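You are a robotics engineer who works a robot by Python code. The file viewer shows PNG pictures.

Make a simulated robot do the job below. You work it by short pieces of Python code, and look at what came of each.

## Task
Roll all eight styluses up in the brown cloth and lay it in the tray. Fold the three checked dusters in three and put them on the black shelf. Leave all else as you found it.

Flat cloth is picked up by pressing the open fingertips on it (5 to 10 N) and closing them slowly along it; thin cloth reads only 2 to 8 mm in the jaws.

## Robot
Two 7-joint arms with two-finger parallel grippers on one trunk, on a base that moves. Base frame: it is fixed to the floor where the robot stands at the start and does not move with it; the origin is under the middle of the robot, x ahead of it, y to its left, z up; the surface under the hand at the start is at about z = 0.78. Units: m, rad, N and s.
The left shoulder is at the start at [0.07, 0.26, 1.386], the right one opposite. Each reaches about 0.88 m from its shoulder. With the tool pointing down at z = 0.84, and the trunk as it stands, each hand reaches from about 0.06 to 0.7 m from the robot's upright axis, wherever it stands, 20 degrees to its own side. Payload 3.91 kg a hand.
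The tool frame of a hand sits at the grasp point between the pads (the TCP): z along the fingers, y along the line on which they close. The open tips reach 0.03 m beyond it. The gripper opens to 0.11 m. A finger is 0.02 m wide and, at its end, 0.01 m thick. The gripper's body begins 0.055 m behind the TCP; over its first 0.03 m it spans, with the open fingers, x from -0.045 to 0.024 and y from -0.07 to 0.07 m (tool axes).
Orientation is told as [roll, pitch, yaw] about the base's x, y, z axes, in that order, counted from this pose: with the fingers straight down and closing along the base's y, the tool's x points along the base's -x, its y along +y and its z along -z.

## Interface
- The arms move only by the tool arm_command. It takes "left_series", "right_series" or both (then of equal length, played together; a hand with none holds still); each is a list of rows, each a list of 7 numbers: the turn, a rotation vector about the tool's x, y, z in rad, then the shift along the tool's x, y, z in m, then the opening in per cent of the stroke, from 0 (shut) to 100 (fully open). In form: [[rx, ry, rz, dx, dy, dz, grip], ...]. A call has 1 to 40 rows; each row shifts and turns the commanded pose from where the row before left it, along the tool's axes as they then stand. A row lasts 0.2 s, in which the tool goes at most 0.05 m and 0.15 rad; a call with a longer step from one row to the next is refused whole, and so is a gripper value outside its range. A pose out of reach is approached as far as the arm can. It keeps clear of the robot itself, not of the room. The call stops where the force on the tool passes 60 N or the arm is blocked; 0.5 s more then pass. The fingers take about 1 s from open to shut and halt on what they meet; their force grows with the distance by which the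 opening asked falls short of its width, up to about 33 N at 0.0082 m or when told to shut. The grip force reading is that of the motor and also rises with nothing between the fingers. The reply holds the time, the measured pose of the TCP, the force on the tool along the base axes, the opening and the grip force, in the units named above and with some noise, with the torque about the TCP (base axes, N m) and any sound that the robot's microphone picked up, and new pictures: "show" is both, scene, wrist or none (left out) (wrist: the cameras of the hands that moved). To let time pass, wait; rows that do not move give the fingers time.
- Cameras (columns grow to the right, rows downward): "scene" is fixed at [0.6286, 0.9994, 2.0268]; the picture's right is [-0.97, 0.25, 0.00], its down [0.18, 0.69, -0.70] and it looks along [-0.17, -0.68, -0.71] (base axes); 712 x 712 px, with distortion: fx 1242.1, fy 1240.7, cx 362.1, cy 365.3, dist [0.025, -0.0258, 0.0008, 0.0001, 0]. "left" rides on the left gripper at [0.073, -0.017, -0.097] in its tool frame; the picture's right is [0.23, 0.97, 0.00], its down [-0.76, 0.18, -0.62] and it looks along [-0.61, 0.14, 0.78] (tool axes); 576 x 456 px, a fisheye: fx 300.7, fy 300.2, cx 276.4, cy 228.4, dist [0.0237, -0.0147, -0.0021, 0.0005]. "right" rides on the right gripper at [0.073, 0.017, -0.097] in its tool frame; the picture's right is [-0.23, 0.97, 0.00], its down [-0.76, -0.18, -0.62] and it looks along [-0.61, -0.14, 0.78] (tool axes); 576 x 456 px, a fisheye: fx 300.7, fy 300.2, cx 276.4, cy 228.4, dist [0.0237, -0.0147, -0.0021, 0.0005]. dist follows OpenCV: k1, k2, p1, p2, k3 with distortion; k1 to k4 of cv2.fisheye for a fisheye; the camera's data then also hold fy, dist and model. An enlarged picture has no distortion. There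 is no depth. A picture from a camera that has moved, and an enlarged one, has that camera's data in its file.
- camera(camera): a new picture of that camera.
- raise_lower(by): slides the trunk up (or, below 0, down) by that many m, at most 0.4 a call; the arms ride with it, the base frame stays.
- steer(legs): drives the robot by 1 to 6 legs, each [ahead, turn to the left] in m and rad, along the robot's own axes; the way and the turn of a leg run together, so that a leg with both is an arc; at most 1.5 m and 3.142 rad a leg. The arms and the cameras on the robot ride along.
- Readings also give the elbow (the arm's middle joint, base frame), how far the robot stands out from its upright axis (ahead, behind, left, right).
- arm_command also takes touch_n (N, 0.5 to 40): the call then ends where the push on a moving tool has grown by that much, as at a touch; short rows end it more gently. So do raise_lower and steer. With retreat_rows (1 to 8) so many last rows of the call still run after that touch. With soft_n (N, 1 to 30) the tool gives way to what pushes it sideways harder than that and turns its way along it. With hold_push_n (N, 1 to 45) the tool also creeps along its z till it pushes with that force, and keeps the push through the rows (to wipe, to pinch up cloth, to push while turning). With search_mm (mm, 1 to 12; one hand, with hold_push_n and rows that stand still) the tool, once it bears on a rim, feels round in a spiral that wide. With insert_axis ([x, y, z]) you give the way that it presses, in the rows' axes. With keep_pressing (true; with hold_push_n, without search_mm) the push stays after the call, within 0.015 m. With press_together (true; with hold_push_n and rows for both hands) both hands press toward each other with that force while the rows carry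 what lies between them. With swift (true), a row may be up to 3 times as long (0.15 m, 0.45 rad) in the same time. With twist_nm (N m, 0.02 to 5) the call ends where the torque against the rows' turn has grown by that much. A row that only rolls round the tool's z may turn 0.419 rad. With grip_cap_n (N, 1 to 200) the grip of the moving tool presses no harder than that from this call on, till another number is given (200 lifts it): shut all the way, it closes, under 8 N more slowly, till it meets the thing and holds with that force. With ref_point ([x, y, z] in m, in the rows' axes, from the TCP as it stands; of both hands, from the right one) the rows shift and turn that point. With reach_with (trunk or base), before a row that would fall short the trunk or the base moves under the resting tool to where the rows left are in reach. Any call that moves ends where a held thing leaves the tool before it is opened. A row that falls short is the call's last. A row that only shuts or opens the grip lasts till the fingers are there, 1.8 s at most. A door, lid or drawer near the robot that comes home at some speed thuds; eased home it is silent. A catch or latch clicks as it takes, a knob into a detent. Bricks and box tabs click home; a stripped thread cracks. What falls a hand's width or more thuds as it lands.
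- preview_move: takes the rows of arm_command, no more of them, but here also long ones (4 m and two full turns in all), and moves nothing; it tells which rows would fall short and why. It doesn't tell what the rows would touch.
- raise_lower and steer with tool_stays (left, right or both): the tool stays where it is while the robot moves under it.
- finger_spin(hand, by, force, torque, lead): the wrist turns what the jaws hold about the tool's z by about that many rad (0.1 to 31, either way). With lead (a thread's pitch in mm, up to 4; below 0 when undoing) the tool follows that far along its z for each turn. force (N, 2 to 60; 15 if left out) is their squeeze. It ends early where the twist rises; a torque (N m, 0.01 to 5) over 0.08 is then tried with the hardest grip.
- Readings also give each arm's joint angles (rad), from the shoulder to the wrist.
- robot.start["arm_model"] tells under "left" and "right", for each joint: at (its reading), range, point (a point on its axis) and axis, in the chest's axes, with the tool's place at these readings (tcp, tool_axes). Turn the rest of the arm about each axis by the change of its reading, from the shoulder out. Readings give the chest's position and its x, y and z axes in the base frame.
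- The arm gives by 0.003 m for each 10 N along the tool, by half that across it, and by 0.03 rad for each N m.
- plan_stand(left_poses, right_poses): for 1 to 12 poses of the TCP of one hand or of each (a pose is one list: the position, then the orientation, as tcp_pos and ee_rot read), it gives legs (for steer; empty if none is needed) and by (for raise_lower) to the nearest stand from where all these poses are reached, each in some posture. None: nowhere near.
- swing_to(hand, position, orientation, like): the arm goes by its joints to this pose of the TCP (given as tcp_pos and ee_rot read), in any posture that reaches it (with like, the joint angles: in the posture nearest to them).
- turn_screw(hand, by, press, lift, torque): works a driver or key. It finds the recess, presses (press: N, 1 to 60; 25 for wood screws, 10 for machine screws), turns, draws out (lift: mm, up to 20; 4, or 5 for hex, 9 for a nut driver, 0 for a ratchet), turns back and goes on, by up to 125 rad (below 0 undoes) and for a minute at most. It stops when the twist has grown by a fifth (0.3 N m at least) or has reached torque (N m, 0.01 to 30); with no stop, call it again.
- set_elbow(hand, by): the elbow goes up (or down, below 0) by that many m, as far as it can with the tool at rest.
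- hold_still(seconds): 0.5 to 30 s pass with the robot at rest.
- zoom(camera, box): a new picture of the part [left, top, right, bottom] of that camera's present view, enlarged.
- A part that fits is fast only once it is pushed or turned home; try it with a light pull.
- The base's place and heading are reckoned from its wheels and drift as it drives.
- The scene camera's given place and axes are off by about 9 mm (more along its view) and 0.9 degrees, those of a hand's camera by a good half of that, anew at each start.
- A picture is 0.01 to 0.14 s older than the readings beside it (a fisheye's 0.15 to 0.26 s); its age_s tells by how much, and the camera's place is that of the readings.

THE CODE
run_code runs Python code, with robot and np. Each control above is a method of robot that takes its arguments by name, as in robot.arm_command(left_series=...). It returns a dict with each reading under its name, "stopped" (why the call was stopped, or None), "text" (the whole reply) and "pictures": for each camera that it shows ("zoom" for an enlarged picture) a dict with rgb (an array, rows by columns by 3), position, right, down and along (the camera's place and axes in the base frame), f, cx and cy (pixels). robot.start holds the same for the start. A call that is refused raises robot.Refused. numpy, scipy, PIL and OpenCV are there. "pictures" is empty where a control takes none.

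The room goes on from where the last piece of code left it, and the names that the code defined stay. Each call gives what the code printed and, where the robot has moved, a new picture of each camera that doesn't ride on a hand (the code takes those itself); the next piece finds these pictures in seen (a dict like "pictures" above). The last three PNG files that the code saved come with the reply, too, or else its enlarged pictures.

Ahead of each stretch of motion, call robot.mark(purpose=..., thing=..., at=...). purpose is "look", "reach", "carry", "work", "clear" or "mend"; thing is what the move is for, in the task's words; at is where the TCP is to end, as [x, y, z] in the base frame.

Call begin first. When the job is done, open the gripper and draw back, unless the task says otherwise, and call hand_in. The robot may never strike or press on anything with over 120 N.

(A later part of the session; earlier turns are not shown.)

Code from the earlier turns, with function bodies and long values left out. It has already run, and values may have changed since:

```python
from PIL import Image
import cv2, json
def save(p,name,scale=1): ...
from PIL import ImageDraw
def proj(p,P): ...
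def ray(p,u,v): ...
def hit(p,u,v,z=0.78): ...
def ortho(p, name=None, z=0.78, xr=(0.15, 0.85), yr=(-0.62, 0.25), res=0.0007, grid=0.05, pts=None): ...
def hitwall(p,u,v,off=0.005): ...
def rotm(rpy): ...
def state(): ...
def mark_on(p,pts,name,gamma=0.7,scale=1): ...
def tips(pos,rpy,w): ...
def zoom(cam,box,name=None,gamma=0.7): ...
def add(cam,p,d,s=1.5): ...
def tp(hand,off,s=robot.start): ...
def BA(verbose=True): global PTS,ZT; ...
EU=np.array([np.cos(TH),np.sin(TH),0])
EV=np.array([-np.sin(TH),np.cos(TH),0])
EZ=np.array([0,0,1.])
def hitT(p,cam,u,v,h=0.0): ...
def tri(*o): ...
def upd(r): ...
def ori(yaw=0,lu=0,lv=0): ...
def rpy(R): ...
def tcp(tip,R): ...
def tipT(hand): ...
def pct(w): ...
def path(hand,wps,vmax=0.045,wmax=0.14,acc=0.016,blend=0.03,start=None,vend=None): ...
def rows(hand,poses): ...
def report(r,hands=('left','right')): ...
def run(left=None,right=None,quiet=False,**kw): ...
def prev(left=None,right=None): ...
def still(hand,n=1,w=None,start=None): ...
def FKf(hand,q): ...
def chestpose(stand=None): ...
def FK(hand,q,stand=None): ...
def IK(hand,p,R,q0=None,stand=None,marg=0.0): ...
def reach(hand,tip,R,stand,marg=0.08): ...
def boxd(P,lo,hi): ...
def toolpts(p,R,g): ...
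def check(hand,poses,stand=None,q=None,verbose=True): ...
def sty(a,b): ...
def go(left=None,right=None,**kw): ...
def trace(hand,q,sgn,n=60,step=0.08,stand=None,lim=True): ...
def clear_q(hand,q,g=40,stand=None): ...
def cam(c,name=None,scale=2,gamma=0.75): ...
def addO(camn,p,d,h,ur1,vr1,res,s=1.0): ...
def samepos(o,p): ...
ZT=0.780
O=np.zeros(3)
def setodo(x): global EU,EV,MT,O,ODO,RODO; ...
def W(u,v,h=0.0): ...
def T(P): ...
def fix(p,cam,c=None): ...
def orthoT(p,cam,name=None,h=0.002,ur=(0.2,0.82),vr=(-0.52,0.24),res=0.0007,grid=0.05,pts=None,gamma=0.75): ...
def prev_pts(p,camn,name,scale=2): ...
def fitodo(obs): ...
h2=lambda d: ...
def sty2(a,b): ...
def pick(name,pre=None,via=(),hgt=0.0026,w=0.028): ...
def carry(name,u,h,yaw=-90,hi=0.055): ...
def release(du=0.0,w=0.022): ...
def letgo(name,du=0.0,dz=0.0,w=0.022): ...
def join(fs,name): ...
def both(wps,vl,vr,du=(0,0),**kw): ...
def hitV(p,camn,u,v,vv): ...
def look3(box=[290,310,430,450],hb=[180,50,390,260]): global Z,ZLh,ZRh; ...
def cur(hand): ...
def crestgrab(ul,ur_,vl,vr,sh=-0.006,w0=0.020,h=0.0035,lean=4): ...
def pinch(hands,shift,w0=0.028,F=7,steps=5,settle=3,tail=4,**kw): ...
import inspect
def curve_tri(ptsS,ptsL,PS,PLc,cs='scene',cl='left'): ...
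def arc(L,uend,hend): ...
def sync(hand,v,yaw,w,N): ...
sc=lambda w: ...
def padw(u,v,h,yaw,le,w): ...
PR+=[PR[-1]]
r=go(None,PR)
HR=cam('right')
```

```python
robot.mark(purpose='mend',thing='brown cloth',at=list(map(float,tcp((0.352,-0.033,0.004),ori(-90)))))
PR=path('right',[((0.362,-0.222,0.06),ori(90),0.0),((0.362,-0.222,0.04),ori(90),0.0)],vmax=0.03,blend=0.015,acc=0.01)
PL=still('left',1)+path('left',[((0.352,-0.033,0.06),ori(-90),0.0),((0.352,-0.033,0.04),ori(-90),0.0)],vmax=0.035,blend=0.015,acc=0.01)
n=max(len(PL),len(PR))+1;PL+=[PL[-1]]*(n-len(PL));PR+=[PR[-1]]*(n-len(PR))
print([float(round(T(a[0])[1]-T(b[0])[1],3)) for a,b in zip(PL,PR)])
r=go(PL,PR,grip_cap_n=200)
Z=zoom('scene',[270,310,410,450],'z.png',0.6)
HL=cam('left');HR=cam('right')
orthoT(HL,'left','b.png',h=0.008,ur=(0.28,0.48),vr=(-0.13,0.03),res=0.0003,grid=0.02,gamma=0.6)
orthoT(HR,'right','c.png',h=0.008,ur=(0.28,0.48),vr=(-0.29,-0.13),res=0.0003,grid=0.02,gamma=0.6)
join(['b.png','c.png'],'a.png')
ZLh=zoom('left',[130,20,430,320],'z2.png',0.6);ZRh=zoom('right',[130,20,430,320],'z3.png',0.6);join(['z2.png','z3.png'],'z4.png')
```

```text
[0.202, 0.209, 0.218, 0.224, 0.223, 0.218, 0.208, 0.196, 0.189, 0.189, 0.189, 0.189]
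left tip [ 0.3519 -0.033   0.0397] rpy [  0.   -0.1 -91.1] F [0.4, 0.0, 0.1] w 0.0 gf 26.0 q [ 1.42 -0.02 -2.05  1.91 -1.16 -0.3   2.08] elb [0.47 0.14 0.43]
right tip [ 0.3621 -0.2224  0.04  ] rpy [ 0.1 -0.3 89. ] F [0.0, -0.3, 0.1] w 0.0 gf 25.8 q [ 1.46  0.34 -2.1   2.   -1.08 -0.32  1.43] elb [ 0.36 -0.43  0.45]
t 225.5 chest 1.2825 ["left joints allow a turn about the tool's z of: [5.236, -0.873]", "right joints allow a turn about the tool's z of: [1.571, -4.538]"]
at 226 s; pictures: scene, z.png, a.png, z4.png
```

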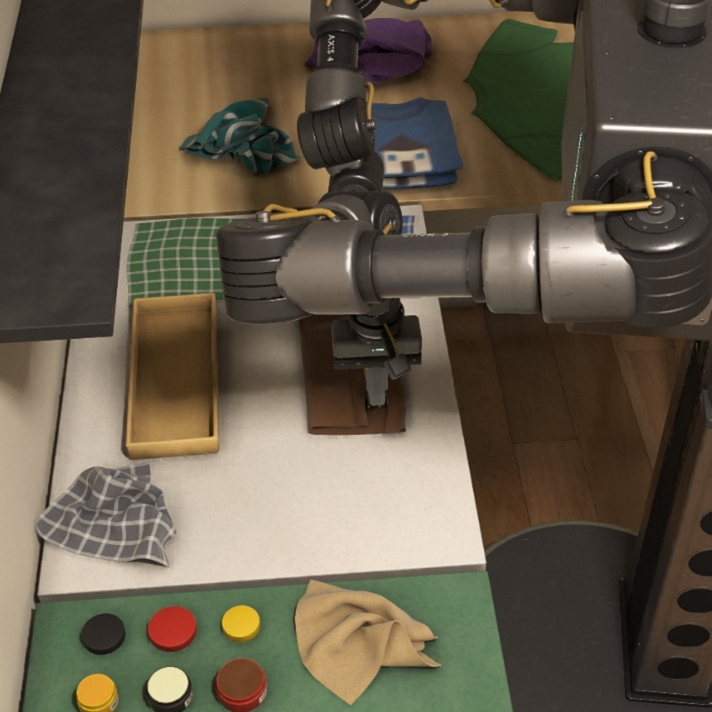

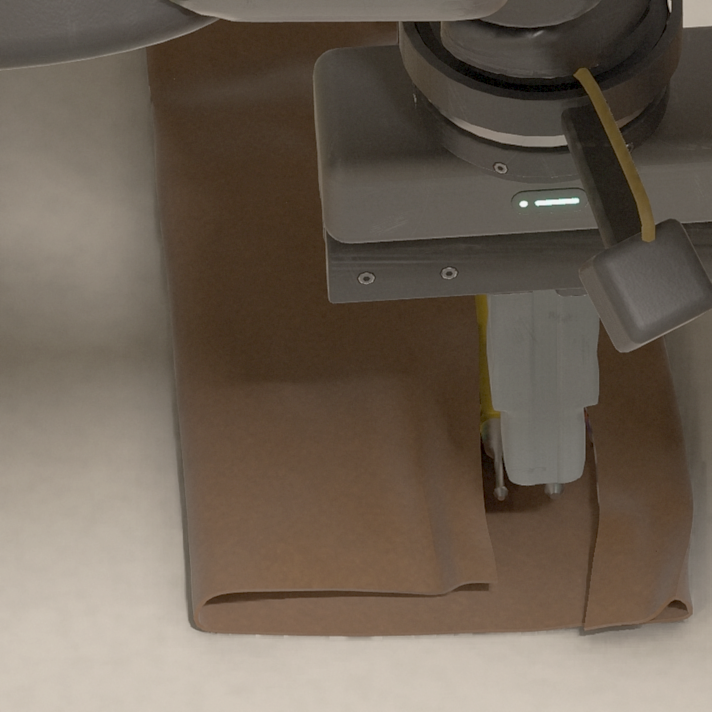

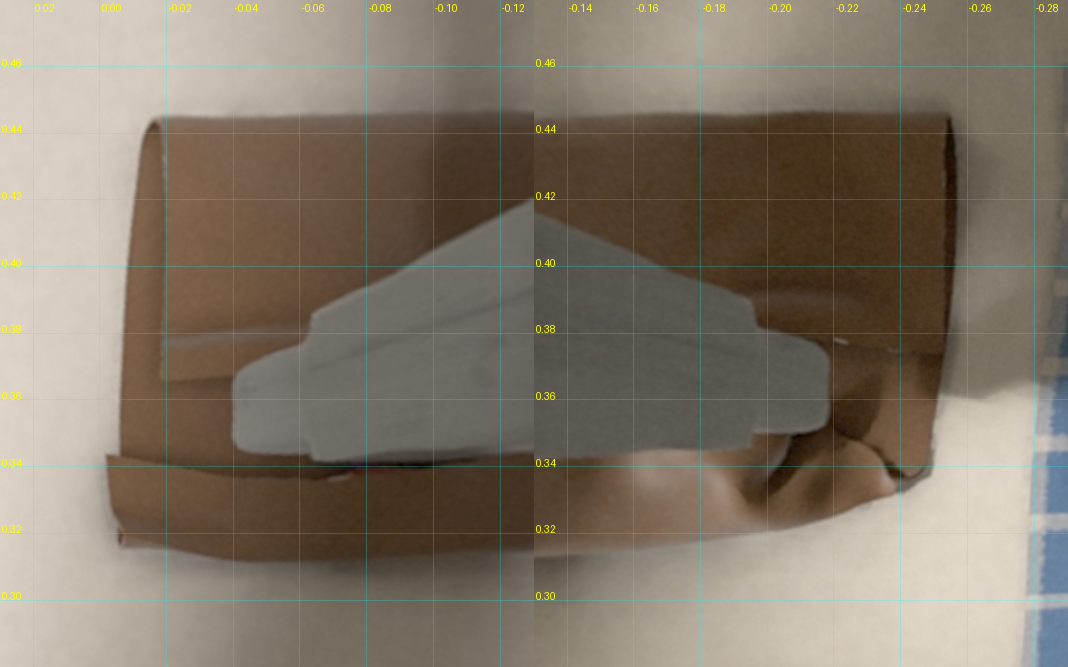

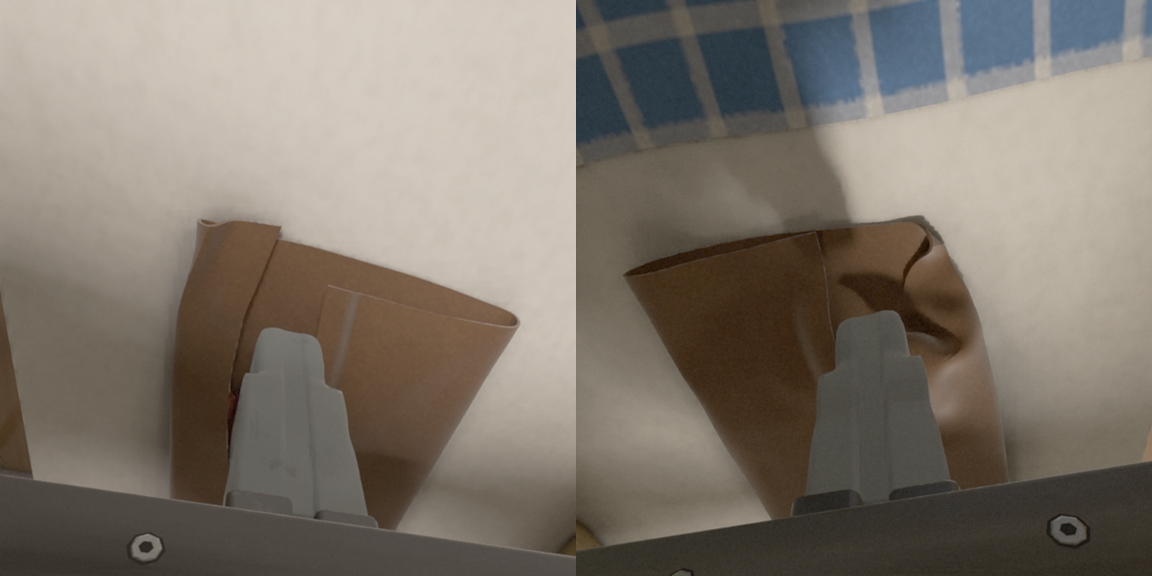

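```python
ZRh=zoom('right',[250,90,400,240],'z3.png',0.55)
PL=path('left',[((0.3525,-0.034,0.0032),ori(-90),0.0),((0.272,-0.034,0.0036),ori(-90),0.0)],vmax=0.012,blend=0.003,acc=0.006)
PR=path('right',[((0.363,-0.222,0.0036),ori(90),0.0),((0.276,-0.222,0.0036),ori(90),0.0)],vmax=0.0125,blend=0.003,acc=0.006)
n=max(len(PL),len(PR))+1;PL+=[PL[-1]]*(n-len(PL));PR+=[PR[-1]]*(n-len(PR))
check('left',PL);check('right',PR)
robot.mark(purpose='mend',thing='brown cloth',at=list(map(float,PL[-1][0])))
r=go(PL,PR)
Z=zoom('scene',[290,290,450,450],'z.png',0.6)
HL=cam('left');HR=cam('right')
orthoT(HL,'left','b.png',h=0.004,ur=(0.24,0.46),vr=(-0.13,0.03),res=0.0003,grid=0.02,gamma=0.6)
orthoT(HR,'right','c.png',h=0.004,ur=(0.24,0.46),vr=(-0.29,-0.13),res=0.0003,grid=0.02,gamma=0.6)
join(['b.png','c.png'],'a.png')
```

```text
left 14 {'shelf': 0.0837, 'wall': 0.2407, 'table': 0.0032, 'ik': 0.0001} q end [ 1.28 -0.15 -2.13  1.97 -1.2  -0.45  2.28]
right 14 {'shelf': 0.193, 'wall': 0.3347, 'table': 0.0036, 'ik': 0.0002} q end [ 1.33  0.33 -2.19  2.16 -1.09 -0.57  1.59]
left tip [ 0.2715 -0.0331  0.0039] rpy [  0.   -0.1 -91.2] F [0.2, 0.0, -0.2] w 0.0 gf 25.2 q [ 1.28 -0.15 -2.13  1.97 -1.2  -0.46  2.28] elb [0.45 0.1  0.38]
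right tip [ 0.2758 -0.2213  0.004 ] rpy [ 0.1  0.3 88.4] F [0.5, 0.0, 0.7] w 0.0 gf 25.3 q [ 1.32  0.32 -2.19  2.16 -1.1  -0.57  1.61] elb [ 0.36 -0.42  0.4 ]
t 228.6 chest 1.2831 ["left joints allow a turn about the tool's z of: [5.411, -0.698]", "right joints allow a turn about the tool's z of: [1.396, -4.538]"]
at 229 s; pictures: scene, z3.png, z.png, a.png
```

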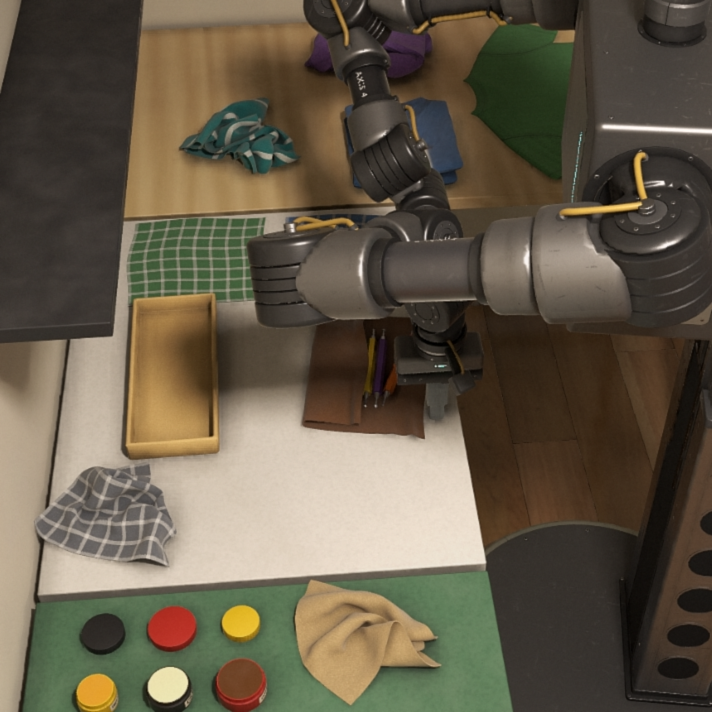

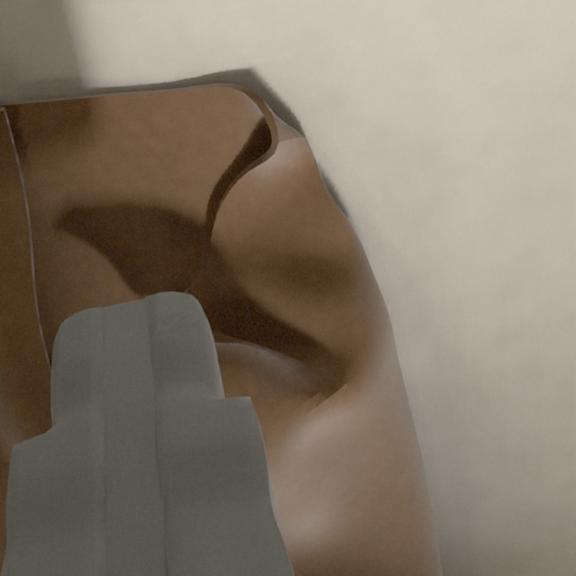

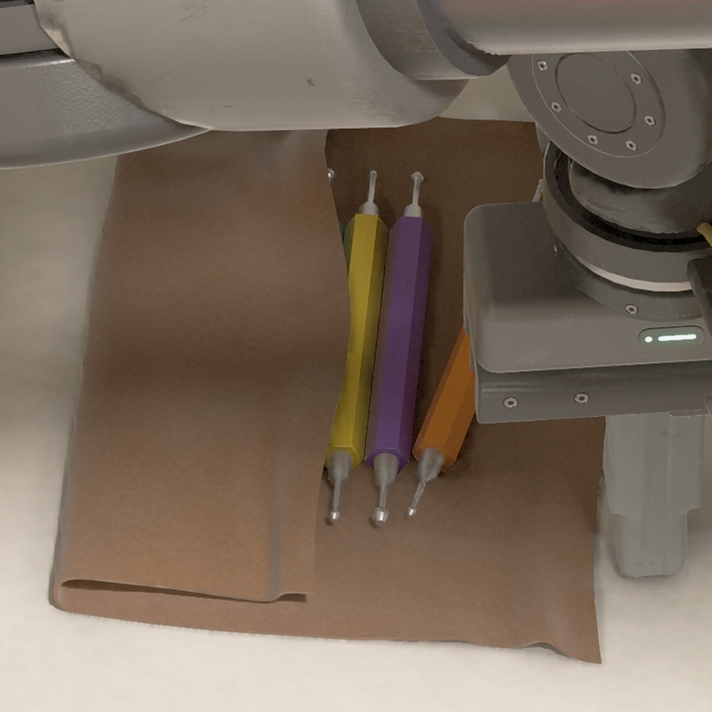

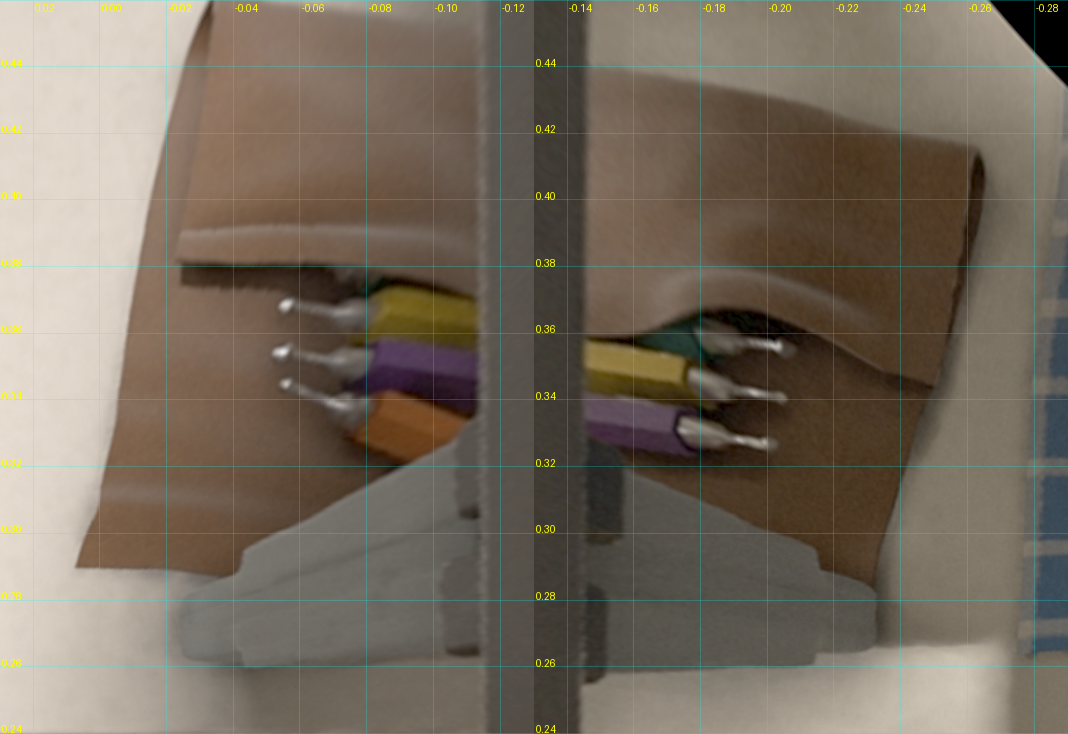

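```python
robot.mark(purpose='mend',thing='styluses',at=list(map(float,tcp((0.51,-0.127,0.04),ori(-90)))))
PR=path('right',[((0.276,-0.222,0.03),ori(90),0.0),((0.282,-0.20,0.06),ori(90),0.0)],vmax=0.02,blend=0.015,acc=0.008)
PL=path('left',[((0.272,-0.03,0.05),ori(-90),0.0),((0.40,-0.03,0.06),ori(-90),0.05),((0.51,-0.10,0.06),ori(-90),0.11)],vmax=0.04,blend=0.025,acc=0.012)
n=max(len(PL),len(PR))+1;PL+=[PL[-1]]*(n-len(PL));PR+=[PR[-1]]*(n-len(PR))
print([float(round(np.linalg.norm(T(a[0])[:2]-T(b[0])[:2]),3)) for a,b in zip(PL,PR)])
check('left',PL);check('right',PR)
r=go(PL,PR)
Z=zoom('scene',[290,280,460,450],'z.png',0.6)
HL=cam('left');HR=cam('right')
orthoT(HR,'right','c.png',h=0.004,ur=(0.22,0.47),vr=(-0.29,0.03),res=0.0004,grid=0.02,gamma=0.6)
orthoT(Z,'scene','b.png',h=0.004,ur=(0.22,0.47),vr=(-0.29,0.03),res=0.0004,grid=0.02,gamma=0.6)
```

```text
[0.189, 0.19, 0.189, 0.187, 0.194, 0.206, 0.213, 0.222, 0.232, 0.241, 0.247, 0.249, 0.249]
left 13 {'shelf': 0.074, 'wall': 0.201, 'table': 0.0108, 'ik': 0.0001} q end [ 1.49 -0.12 -2.04  1.24 -1.11  0.07  1.57]
right 13 {'shelf': 0.1794, 'wall': 0.3364, 'table': 0.0077, 'ik': 0.0001} q end [ 1.45  0.24 -2.13  2.28 -1.17 -0.46  1.81]
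left tip [ 0.5102 -0.1017  0.0595] rpy [ -0.2   0.5 -91.6] F [0.4, 0.0, 0.1] w 0.1079 gf 0.0 q [ 1.49 -0.13 -2.03  1.23 -1.13  0.07  1.56] elb [0.47 0.11 0.46]
right tip [ 0.2824 -0.1998  0.0591] rpy [-0.3 -0.2 88.9] F [0.1, -0.2, 0.1] w 0.0 gf 25.1 q [ 1.46  0.25 -2.12  2.3  -1.19 -0.46  1.82] elb [ 0.38 -0.4   0.44]
t 231.4 chest 1.2767 ["left joints allow a turn about the tool's z of: [4.887, -1.571]", "right joints allow a turn about the tool's z of: [1.047, -4.712]"]
at 231 s; pictures: scene, z.png, c.png, b.png
```

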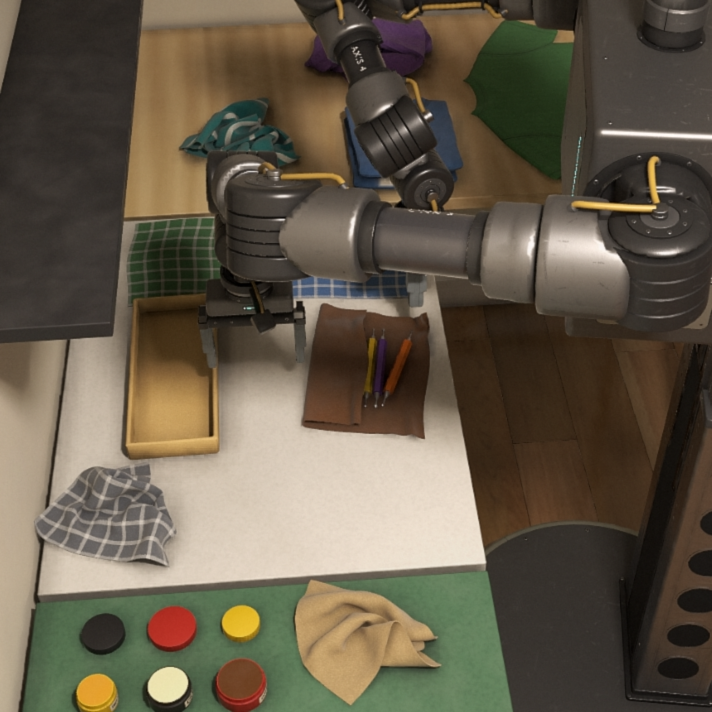

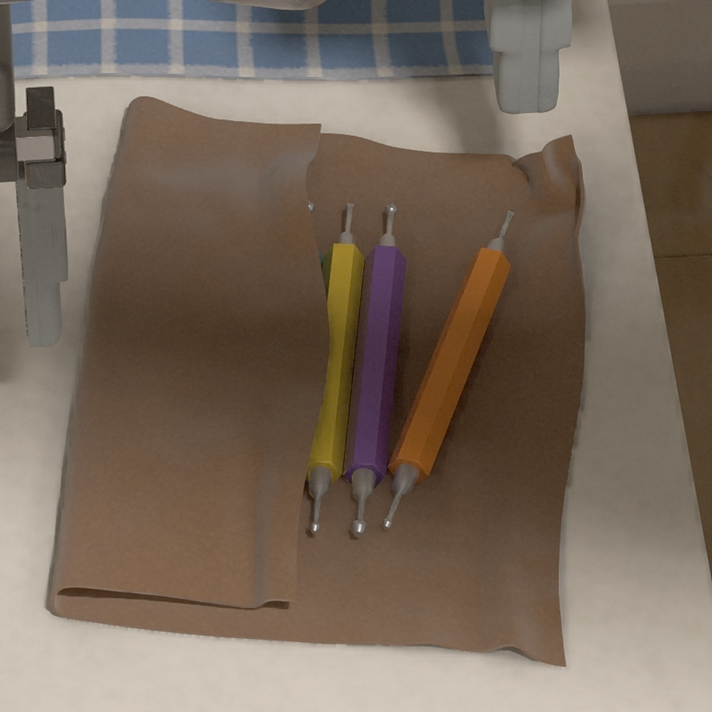

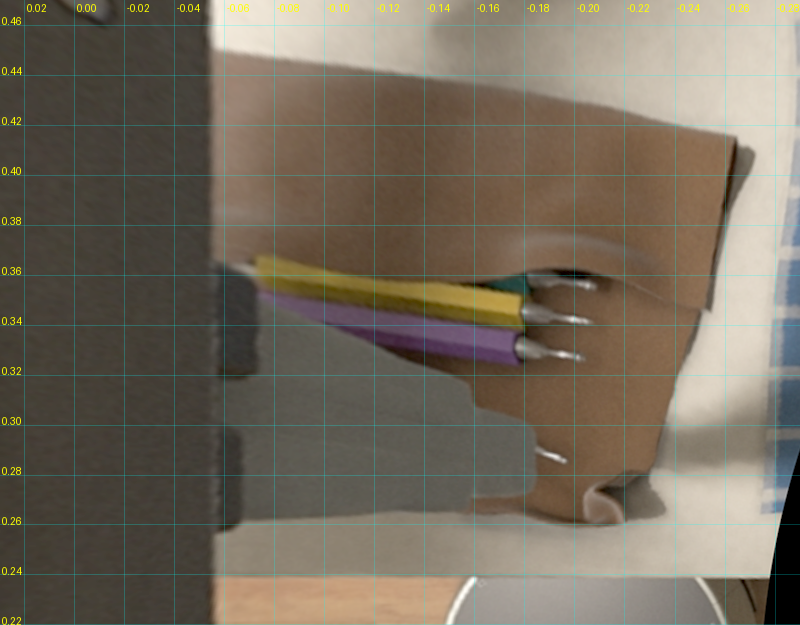

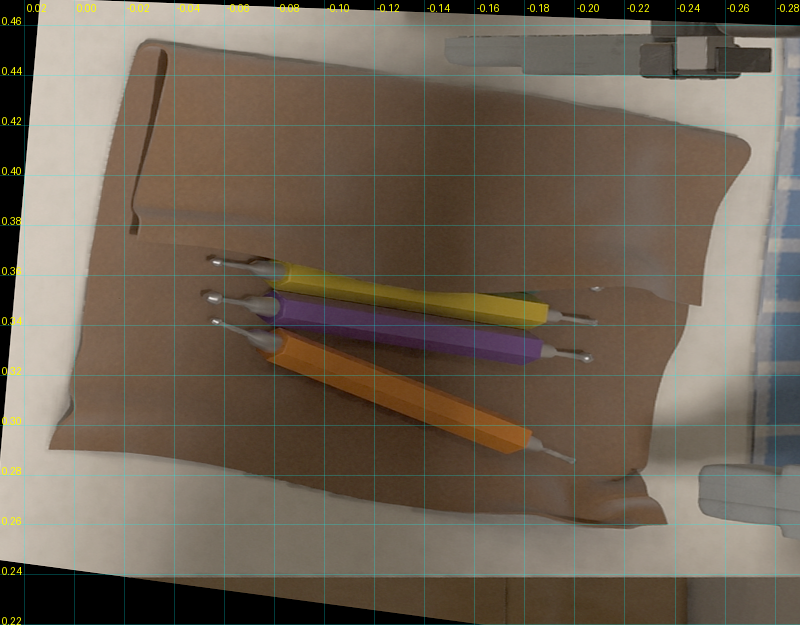

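```python
PHI=-8.5;C0=np.array([0.353,-0.130])
def setfr(c0,phi):
    global PHI,C0,AX,BX
    PHI=phi;C0=np.array(c0);AX=np.array([np.cos(np.radians(phi)),np.sin(np.radians(phi))]);BX=np.array([-AX[1],AX[0]])
setfr(C0,-8.5)
def Lp(s,b,h): q=C0+AX*s+BX*b;return (q[0],q[1],h)
def Lo(hand,le=0): return ori((-90 if hand=='left' else 90)+PHI,le*AX[0],le*AX[1])
def Lc(P): d=np.array(P[:2])-C0;return np.round([d@AX,d@BX,P[2]],4)
def orthoL(p,camn,name,h=0.002,sr=(-0.1,0.1),br=(-0.14,0.14),res=0.0004,grid=0.02,gamma=0.6):
    q=fix(p,camn);ss=np.arange(sr[1],sr[0],-res);bs=np.arange(br[1],br[0],-res);B,S_=np.meshgrid(bs,ss)
    U=C0[0]+AX[0]*S_+BX[0]*B;V=C0[1]+AX[1]*S_+BX[1]*B
    uv=proj(q,O+U[...,None]*EU+V[...,None]*EV+EZ*(ZT+h)).astype(np.float32)
    im=cv2.remap(np.ascontiguousarray(p['rgb']),uv[...,0],uv[...,1],cv2.INTER_CUBIC)
    I=Image.fromarray((255*(im/255.)**gamma).astype(np.uint8));D=ImageDraw.Draw(I,'RGBA')
    for x in np.arange(np.ceil(sr[0]/grid-1e-6)*grid,sr[1],grid):
        r_=(sr[1]-x)/res; D.line([(0,r_),(I.width,r_)],fill=(0,255,255,60)); D.text((2,r_-10),'%.2f'%x,fill=(255,255,0,255))
    for y in np.arange(np.ceil(br[0]/grid-1e-6)*grid,br[1],grid):
        c=(br[1]-y)/res; D.line([(c,0),(c,I.height)],fill=(0,255,255,60)); D.text((c+2,2),'%.2f'%y,fill=(255,255,0,255))
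    I.save(name)
def pad(*P):
    n=max(len(p) for p in P)+1
    for p in P: p+=[p[-1]]*(n-len(p))
PL=path('left',[(Lp(0.146,0,0.03),Lo('left'),0.09),(Lp(0.143,0,0.002),Lo('left'),0.09)],vmax=0.02,blend=0.012,acc=0.008)
PR=path('right',[(Lp(-0.064,0,0.04),Lo('right',-8),0.0),(Lp(-0.064,0,0.007),Lo('right',-10),0.0)],vmax=0.022,blend=0.015,acc=0.008)
pad(PL,PR);check('left',PL);check('right',PR)
robot.mark(purpose='mend',thing='styluses',at=list(map(float,PR[-1][0])))
r=go(PL,PR)
Z=zoom('scene',[290,280,460,450],'z.png',0.6)
HL=cam('left');HR=cam('right')
orthoL(HR,'right','c.png',h=0.007,sr=(-0.1,0.11),br=(-0.14,0.02));orthoL(HL,'left','b.png',h=0.007,sr=(-0.1,0.11),br=(-0.02,0.14));join(['b.png','c.png'],'a.png')
```

```text
left 10 {'shelf': 0.0755, 'wall': 0.2019, 'table': 0.002, 'ik': 0.0002} q end [ 1.37 -0.31 -2.14  0.94 -1.04  0.13  1.37]
right 10 {'shelf': 0.1609, 'wall': 0.3179, 'table': 0.0056, 'ik': 0.0001} q end [ 1.32 -0.08 -2.2   2.12 -1.28 -0.67  2.21]
left tip [ 0.4944 -0.1519  0.002 ] rpy [  0.1  -0.5 -99.6] F [0.3, -0.1, 0.1] w 0.09 gf 0.2 q [ 1.37 -0.3  -2.13  0.95 -1.04  0.12  1.37] elb [0.43 0.05 0.41]
right tip [ 0.2892 -0.1216  0.0072] rpy [-9.7  0.2 80.4] F [-0.3, 0.1, 0.3] w 0.0 gf 25.7 q [ 1.36 -0.11 -2.26  2.12 -1.21 -0.65  2.22] elb [ 0.39 -0.27  0.4 ]
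t 233.7 chest 1.2764 ["left joints allow a turn about the tool's z of: [4.712, -2.443]", "right joints allow a turn about the tool's z of: [0.698, -5.236]"]
at 234 s; pictures: scene, z.png, a.png
```

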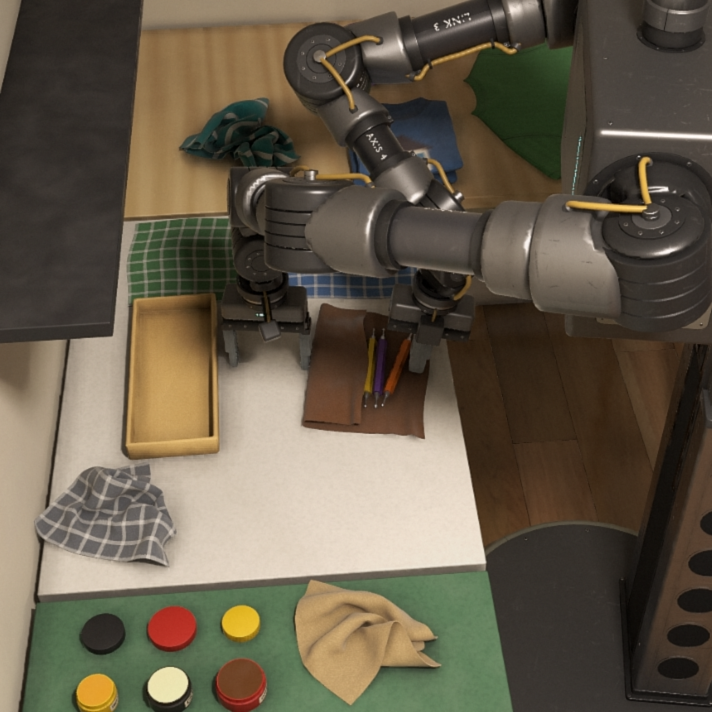

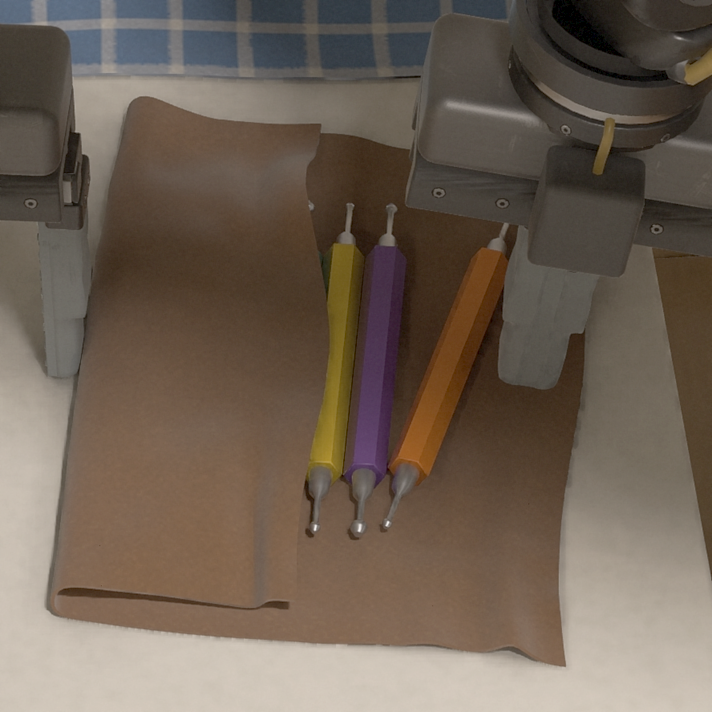

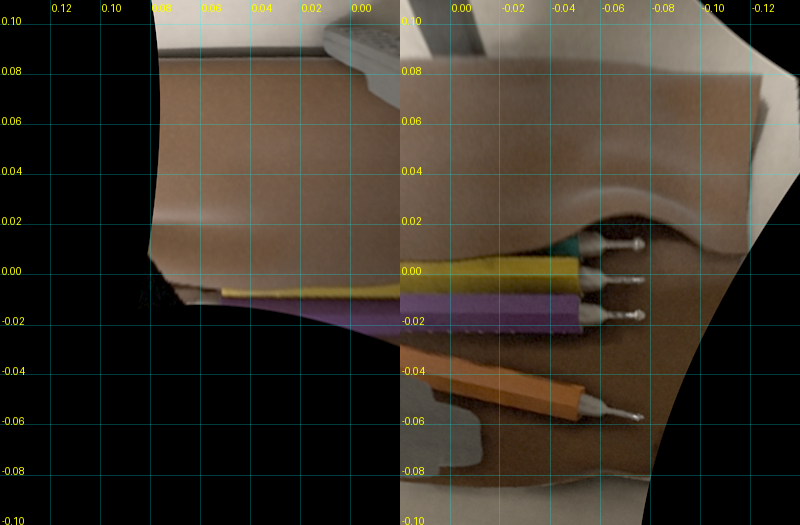

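```python
p,R=cur('right')
PR=[(p-EZ*0.001*k,R,0.0) for k in range(1,8)]
r=go(None,PR,touch_n=2.0)
t0=Lc(tipT('right'));print(t0)
AH=t0[2]-0.0085*np.sin(np.radians(10))-0.0005;AS=t0[0]-0.0085
def cinchpose(w,clr=0.0026):
    lam=min(np.radians(10),np.arcsin(min(1,clr/(w+0.0085))))
    d=w/2+0.0085;R=Lo('right',-np.degrees(lam))
    return (tcp(Lp(AS+d*np.cos(lam),0,AH+d*np.sin(lam)),R),R,pct(w))
PR=[cinchpose(w) for w in np.arange(0.005,0.0361,0.0044)]
PR+=[PR[-1]]*2
robot.mark(purpose='mend',thing='styluses',at=list(map(float,cinchpose(0.075)[0])))
r=go(None,PR);report(r,('left',))
Z=zoom('scene',[290,280,460,450],'z.png',0.6)
HR=cam('right','hr.png',gamma=0.6)
```

```text
STOPPED: stopped in row 7 (right hand): the force on the tool changed by as much as was asked; the commanded pose now lies on the row's line, as far along as the tool got
right tip [ 0.2889 -0.1211  0.0031] rpy [-9.7  0.2 80.4] F [0.0, 0.0, 1.3] w 0.0 gf 26.1 q [ 1.35 -0.11 -2.26  2.11 -1.2  -0.65  2.21] elb [ 0.39 -0.27  0.4 ]
t 235.6 chest 1.2764 ["right joints allow a turn about the tool's z of: [0.698, -5.236]", "stopped in row 7 (right hand): the force on the tool changed by as much as was asked; the commanded pose now lies on the row's line, as far along as the tool got"]
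[-0.0647 -0.0007  0.0031]
right tip [ 0.3062 -0.1229  0.0033] rpy [-3.5  0.  80.3] F [-1.4, 0.0, 0.9] w 0.0356 gf 0.2 q [ 1.38 -0.01 -2.2   2.03 -1.1  -0.5   1.98] elb [ 0.39 -0.3   0.41]
t 237.7 chest 1.2764 ["right joints allow a turn about the tool's z of: [1.047, -5.061]"]
left tip [ 0.4947 -0.1518  0.0022] rpy [  0.2  -0.5 -99.6] F [0.9, 0.0, 0.0] w 0.0897 gf 0.0 q [ 1.37 -0.3  -2.13  0.95 -1.04  0.12  1.37] elb [0.43 0.05 0.41]
t 237.7 chest 1.2764 ["right joints allow a turn about the tool's z of: [1.047, -5.061]"]
at 238 s; pictures: scene, z.png, hr.png
```

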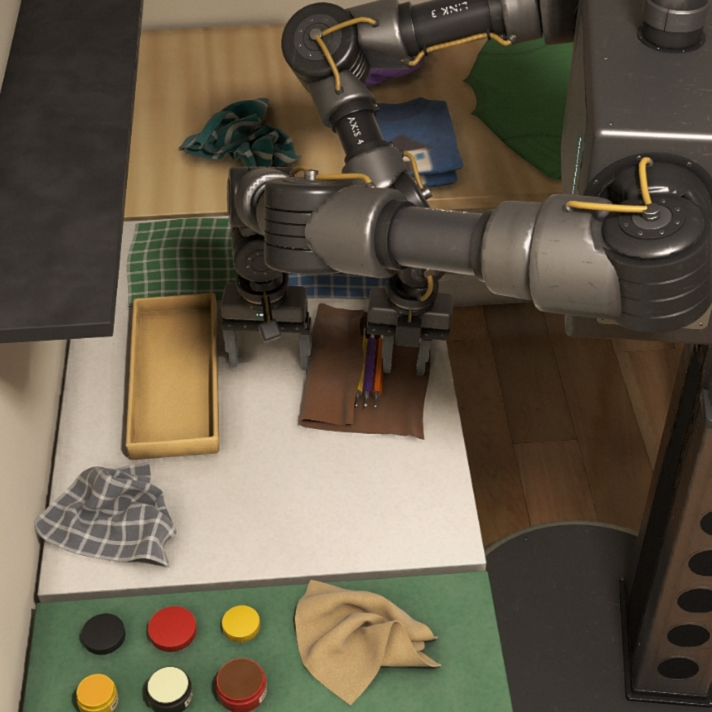

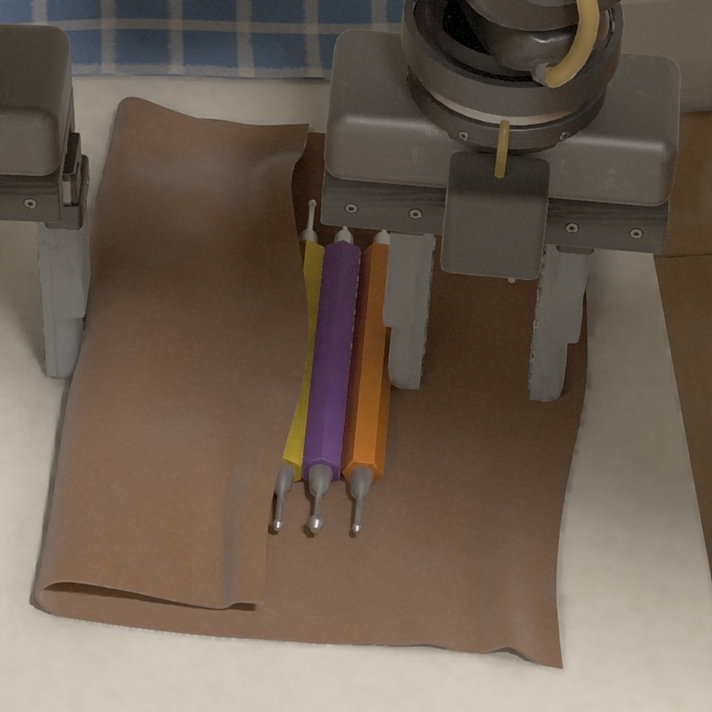

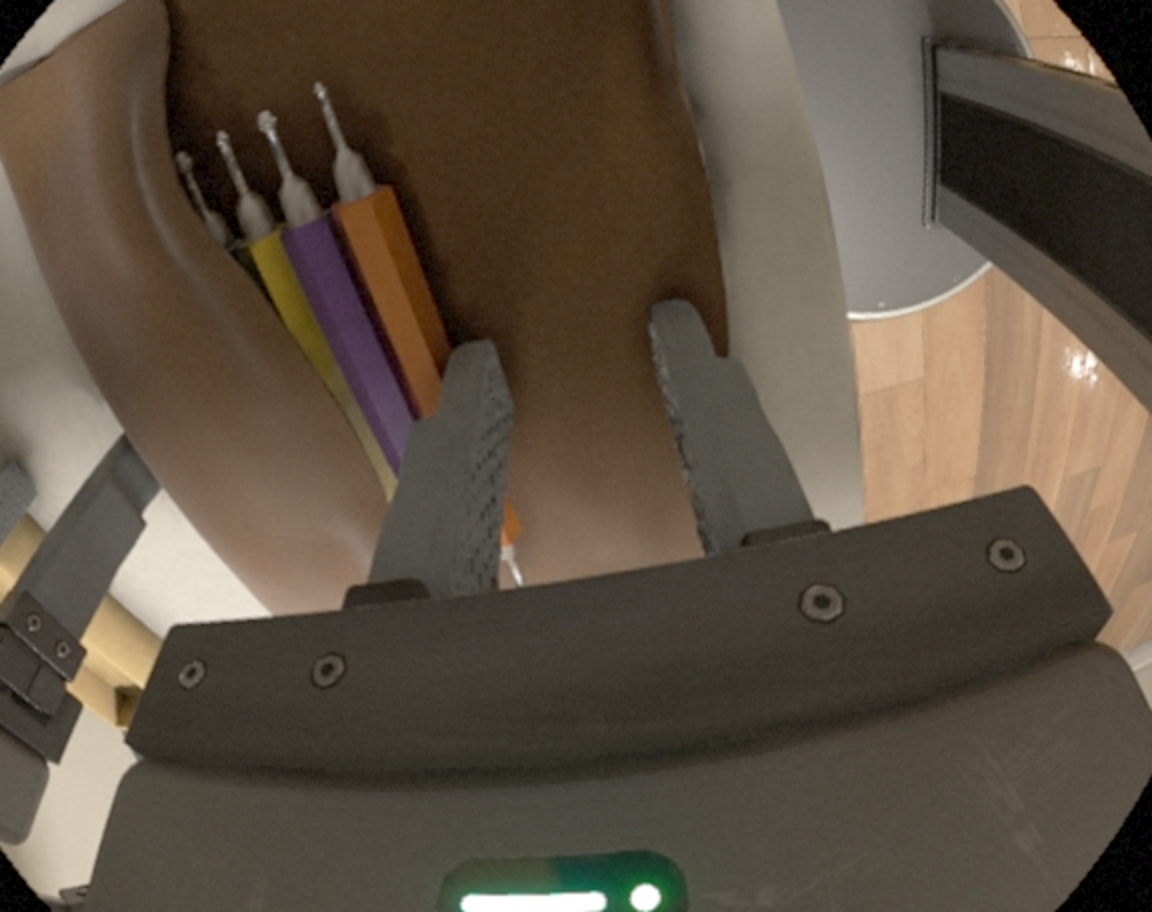

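```python
PR=[cinchpose(w) for w in (0.040,0.044,0.048,0.052)]
PR+=[PR[-1]]*2
r=go(None,PR);report(r,('left',))
Z=zoom('scene',[290,280,460,450],'z.png',0.6)
ZR=zoom('right',[20,0,300,280],'hr.png',0.5)
```

```text
right tip [ 0.3151 -0.1237  0.0013] rpy [-2.3  0.  80.3] F [-1.5, 0.2, 3.5] w 0.0525 gf 0.7 q [ 1.38  0.01 -2.18  2.   -1.09 -0.46  1.92] elb [ 0.39 -0.31  0.41]
t 239.1 chest 1.2764 ["right joints allow a turn about the tool's z of: [1.047, -5.061]"]
left tip [ 0.4942 -0.1518  0.0022] rpy [  0.3  -0.5 -99.6] F [0.7, -0.1, 0.0] w 0.0897 gf 0.1 q [ 1.37 -0.3  -2.13  0.96 -1.04  0.11  1.37] elb [0.43 0.05 0.41]
t 239.1 chest 1.2764 ["right joints allow a turn about the tool's z of: [1.047, -5.061]"]
at 239 s; pictures: scene, z.png, hr.png
```

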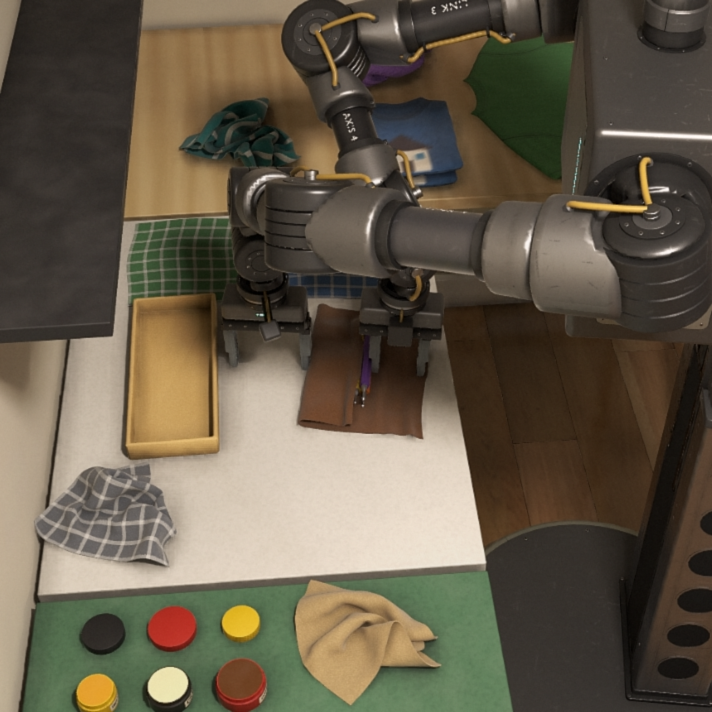

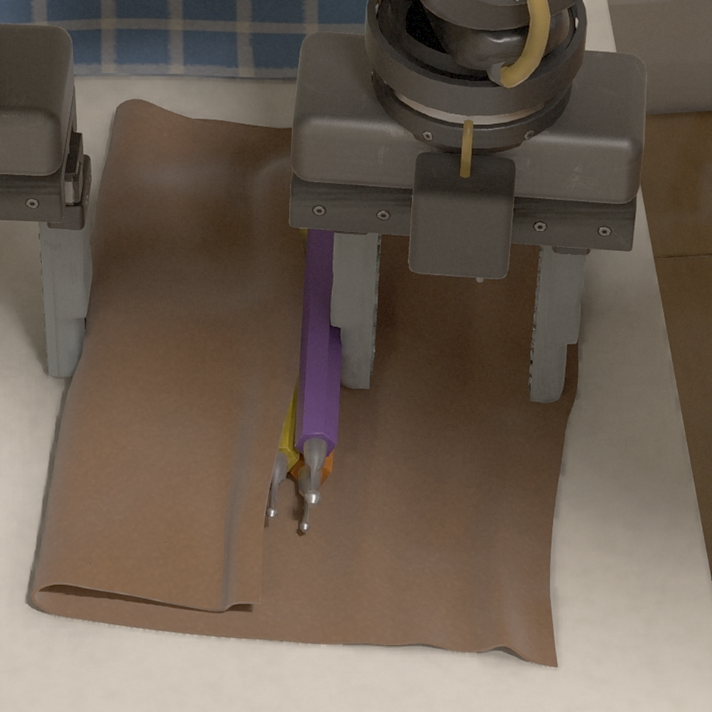

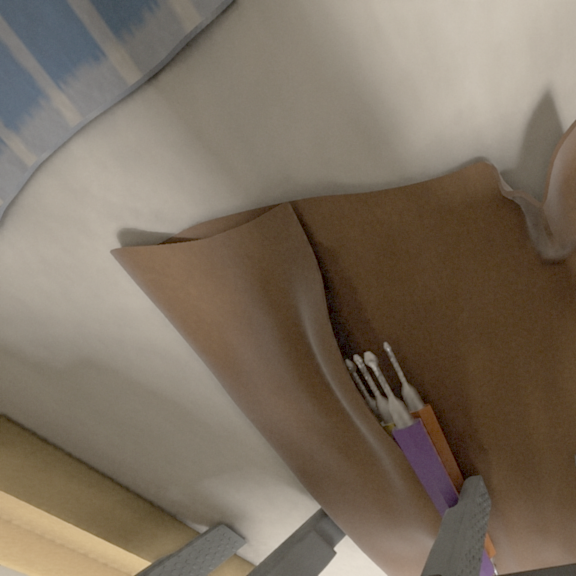

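```python
def hitB(p,camn,x,y,b):
    q=fix(p,camn);r_=ray(q,x,y);o=q['position'];nb=EU*BX[0]+EV*BX[1];P0=W(*Lp(0,b,0));t=((P0-o)@nb)/(r_@nb);return Lc(T(o+t*r_))
Z2=zoom('scene',[335,365,385,415],'z.png',0.6)
ZR2=zoom('right',[165,150,265,250],'hr.png',0.5)
for n_,(x,y) in dict(purple=(312,498),orange=(302,528),yellow=(271,513)).items(): print(n_,hitB(Z,'scene',x,y,0.075))
for n_,(x,y) in dict(purple=(370,358),orange=(387,346),yellow=(358,358),teal=(349,363)).items(): print(n_,hitB(ZR,'right',x,y,-0.075))
for e in curve_tri([(303,230),(302,300),(298,380),(283,420),(272,480),(262,560)],[(327,300),(340,355),(372,415),(405,465),(440,515)],Z,ZR,'scene','right'): print(Lc(e))
```

```text
purple [0.0019 0.075  0.0184]
orange [0.0053 0.075  0.0038]
yellow [0.0154 0.075  0.0104]
purple [ 0.0296 -0.075  -0.0226]
orange [-0.0063 -0.075   0.0258]
yellow [ 0.0145 -0.075   0.0119]
teal [ 0.0297 -0.075  -0.0038]
[ 0.017  -0.0937  0.007 ]
[ 0.0156 -0.077   0.02  ]
[ 0.0139 -0.0561  0.0245]
[ 0.0125 -0.0327  0.0245]
[ 0.0109 -0.0003  0.0225]
at 239 s; pictures: z.png, hr.png
```

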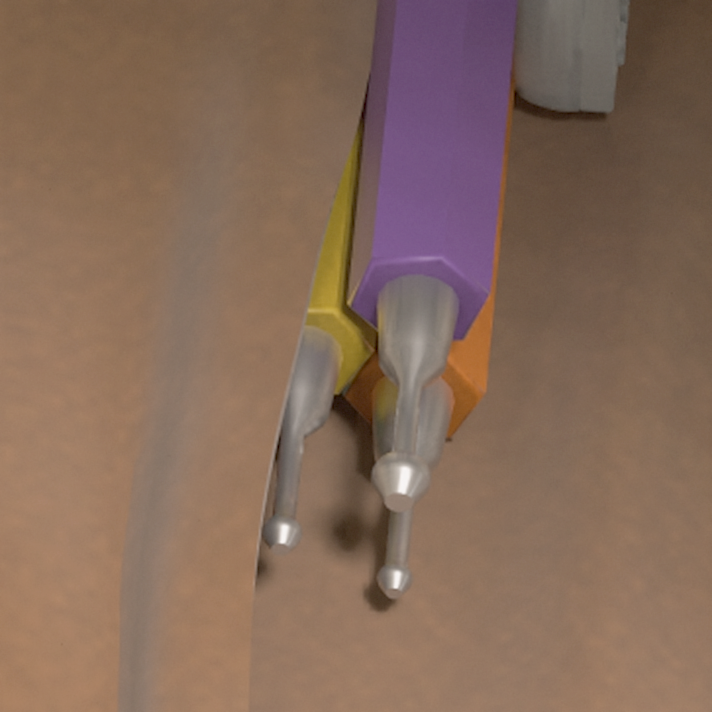

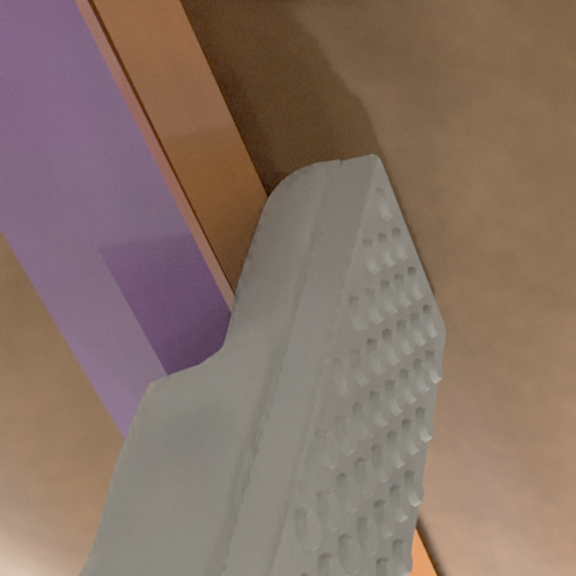

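```python
PR=[cinchpose(w) for w in (0.0555,0.0585,0.0615)]
PR+=[PR[-1]]*2
r=go(None,PR);report(r,('left',))
Z=zoom('scene',[290,310,410,430],'z.png',0.6)
ZR=zoom('right',[20,0,300,280],'hr.png',0.5)
```

```text
right tip [ 0.3195 -0.1253  0.0034] rpy [-2.6 -0.1 80.2] F [-0.5, 0.2, 0.8] w 0.0611 gf 0.1 q [ 1.39  0.02 -2.18  1.99 -1.08 -0.45  1.91] elb [ 0.39 -0.31  0.41]
t 240.5 chest 1.2764 ["right joints allow a turn about the tool's z of: [1.047, -4.887]"]
left tip [ 0.4945 -0.1517  0.0023] rpy [  0.1  -0.5 -99.6] F [0.2, 0.0, 0.0] w 0.09 gf 0.0 q [ 1.37 -0.3  -2.13  0.95 -1.04  0.12  1.37] elb [0.43 0.05 0.41]
t 240.5 chest 1.2764 ["right joints allow a turn about the tool's z of: [1.047, -4.887]"]
at 241 s; pictures: scene, z.png, hr.png
```

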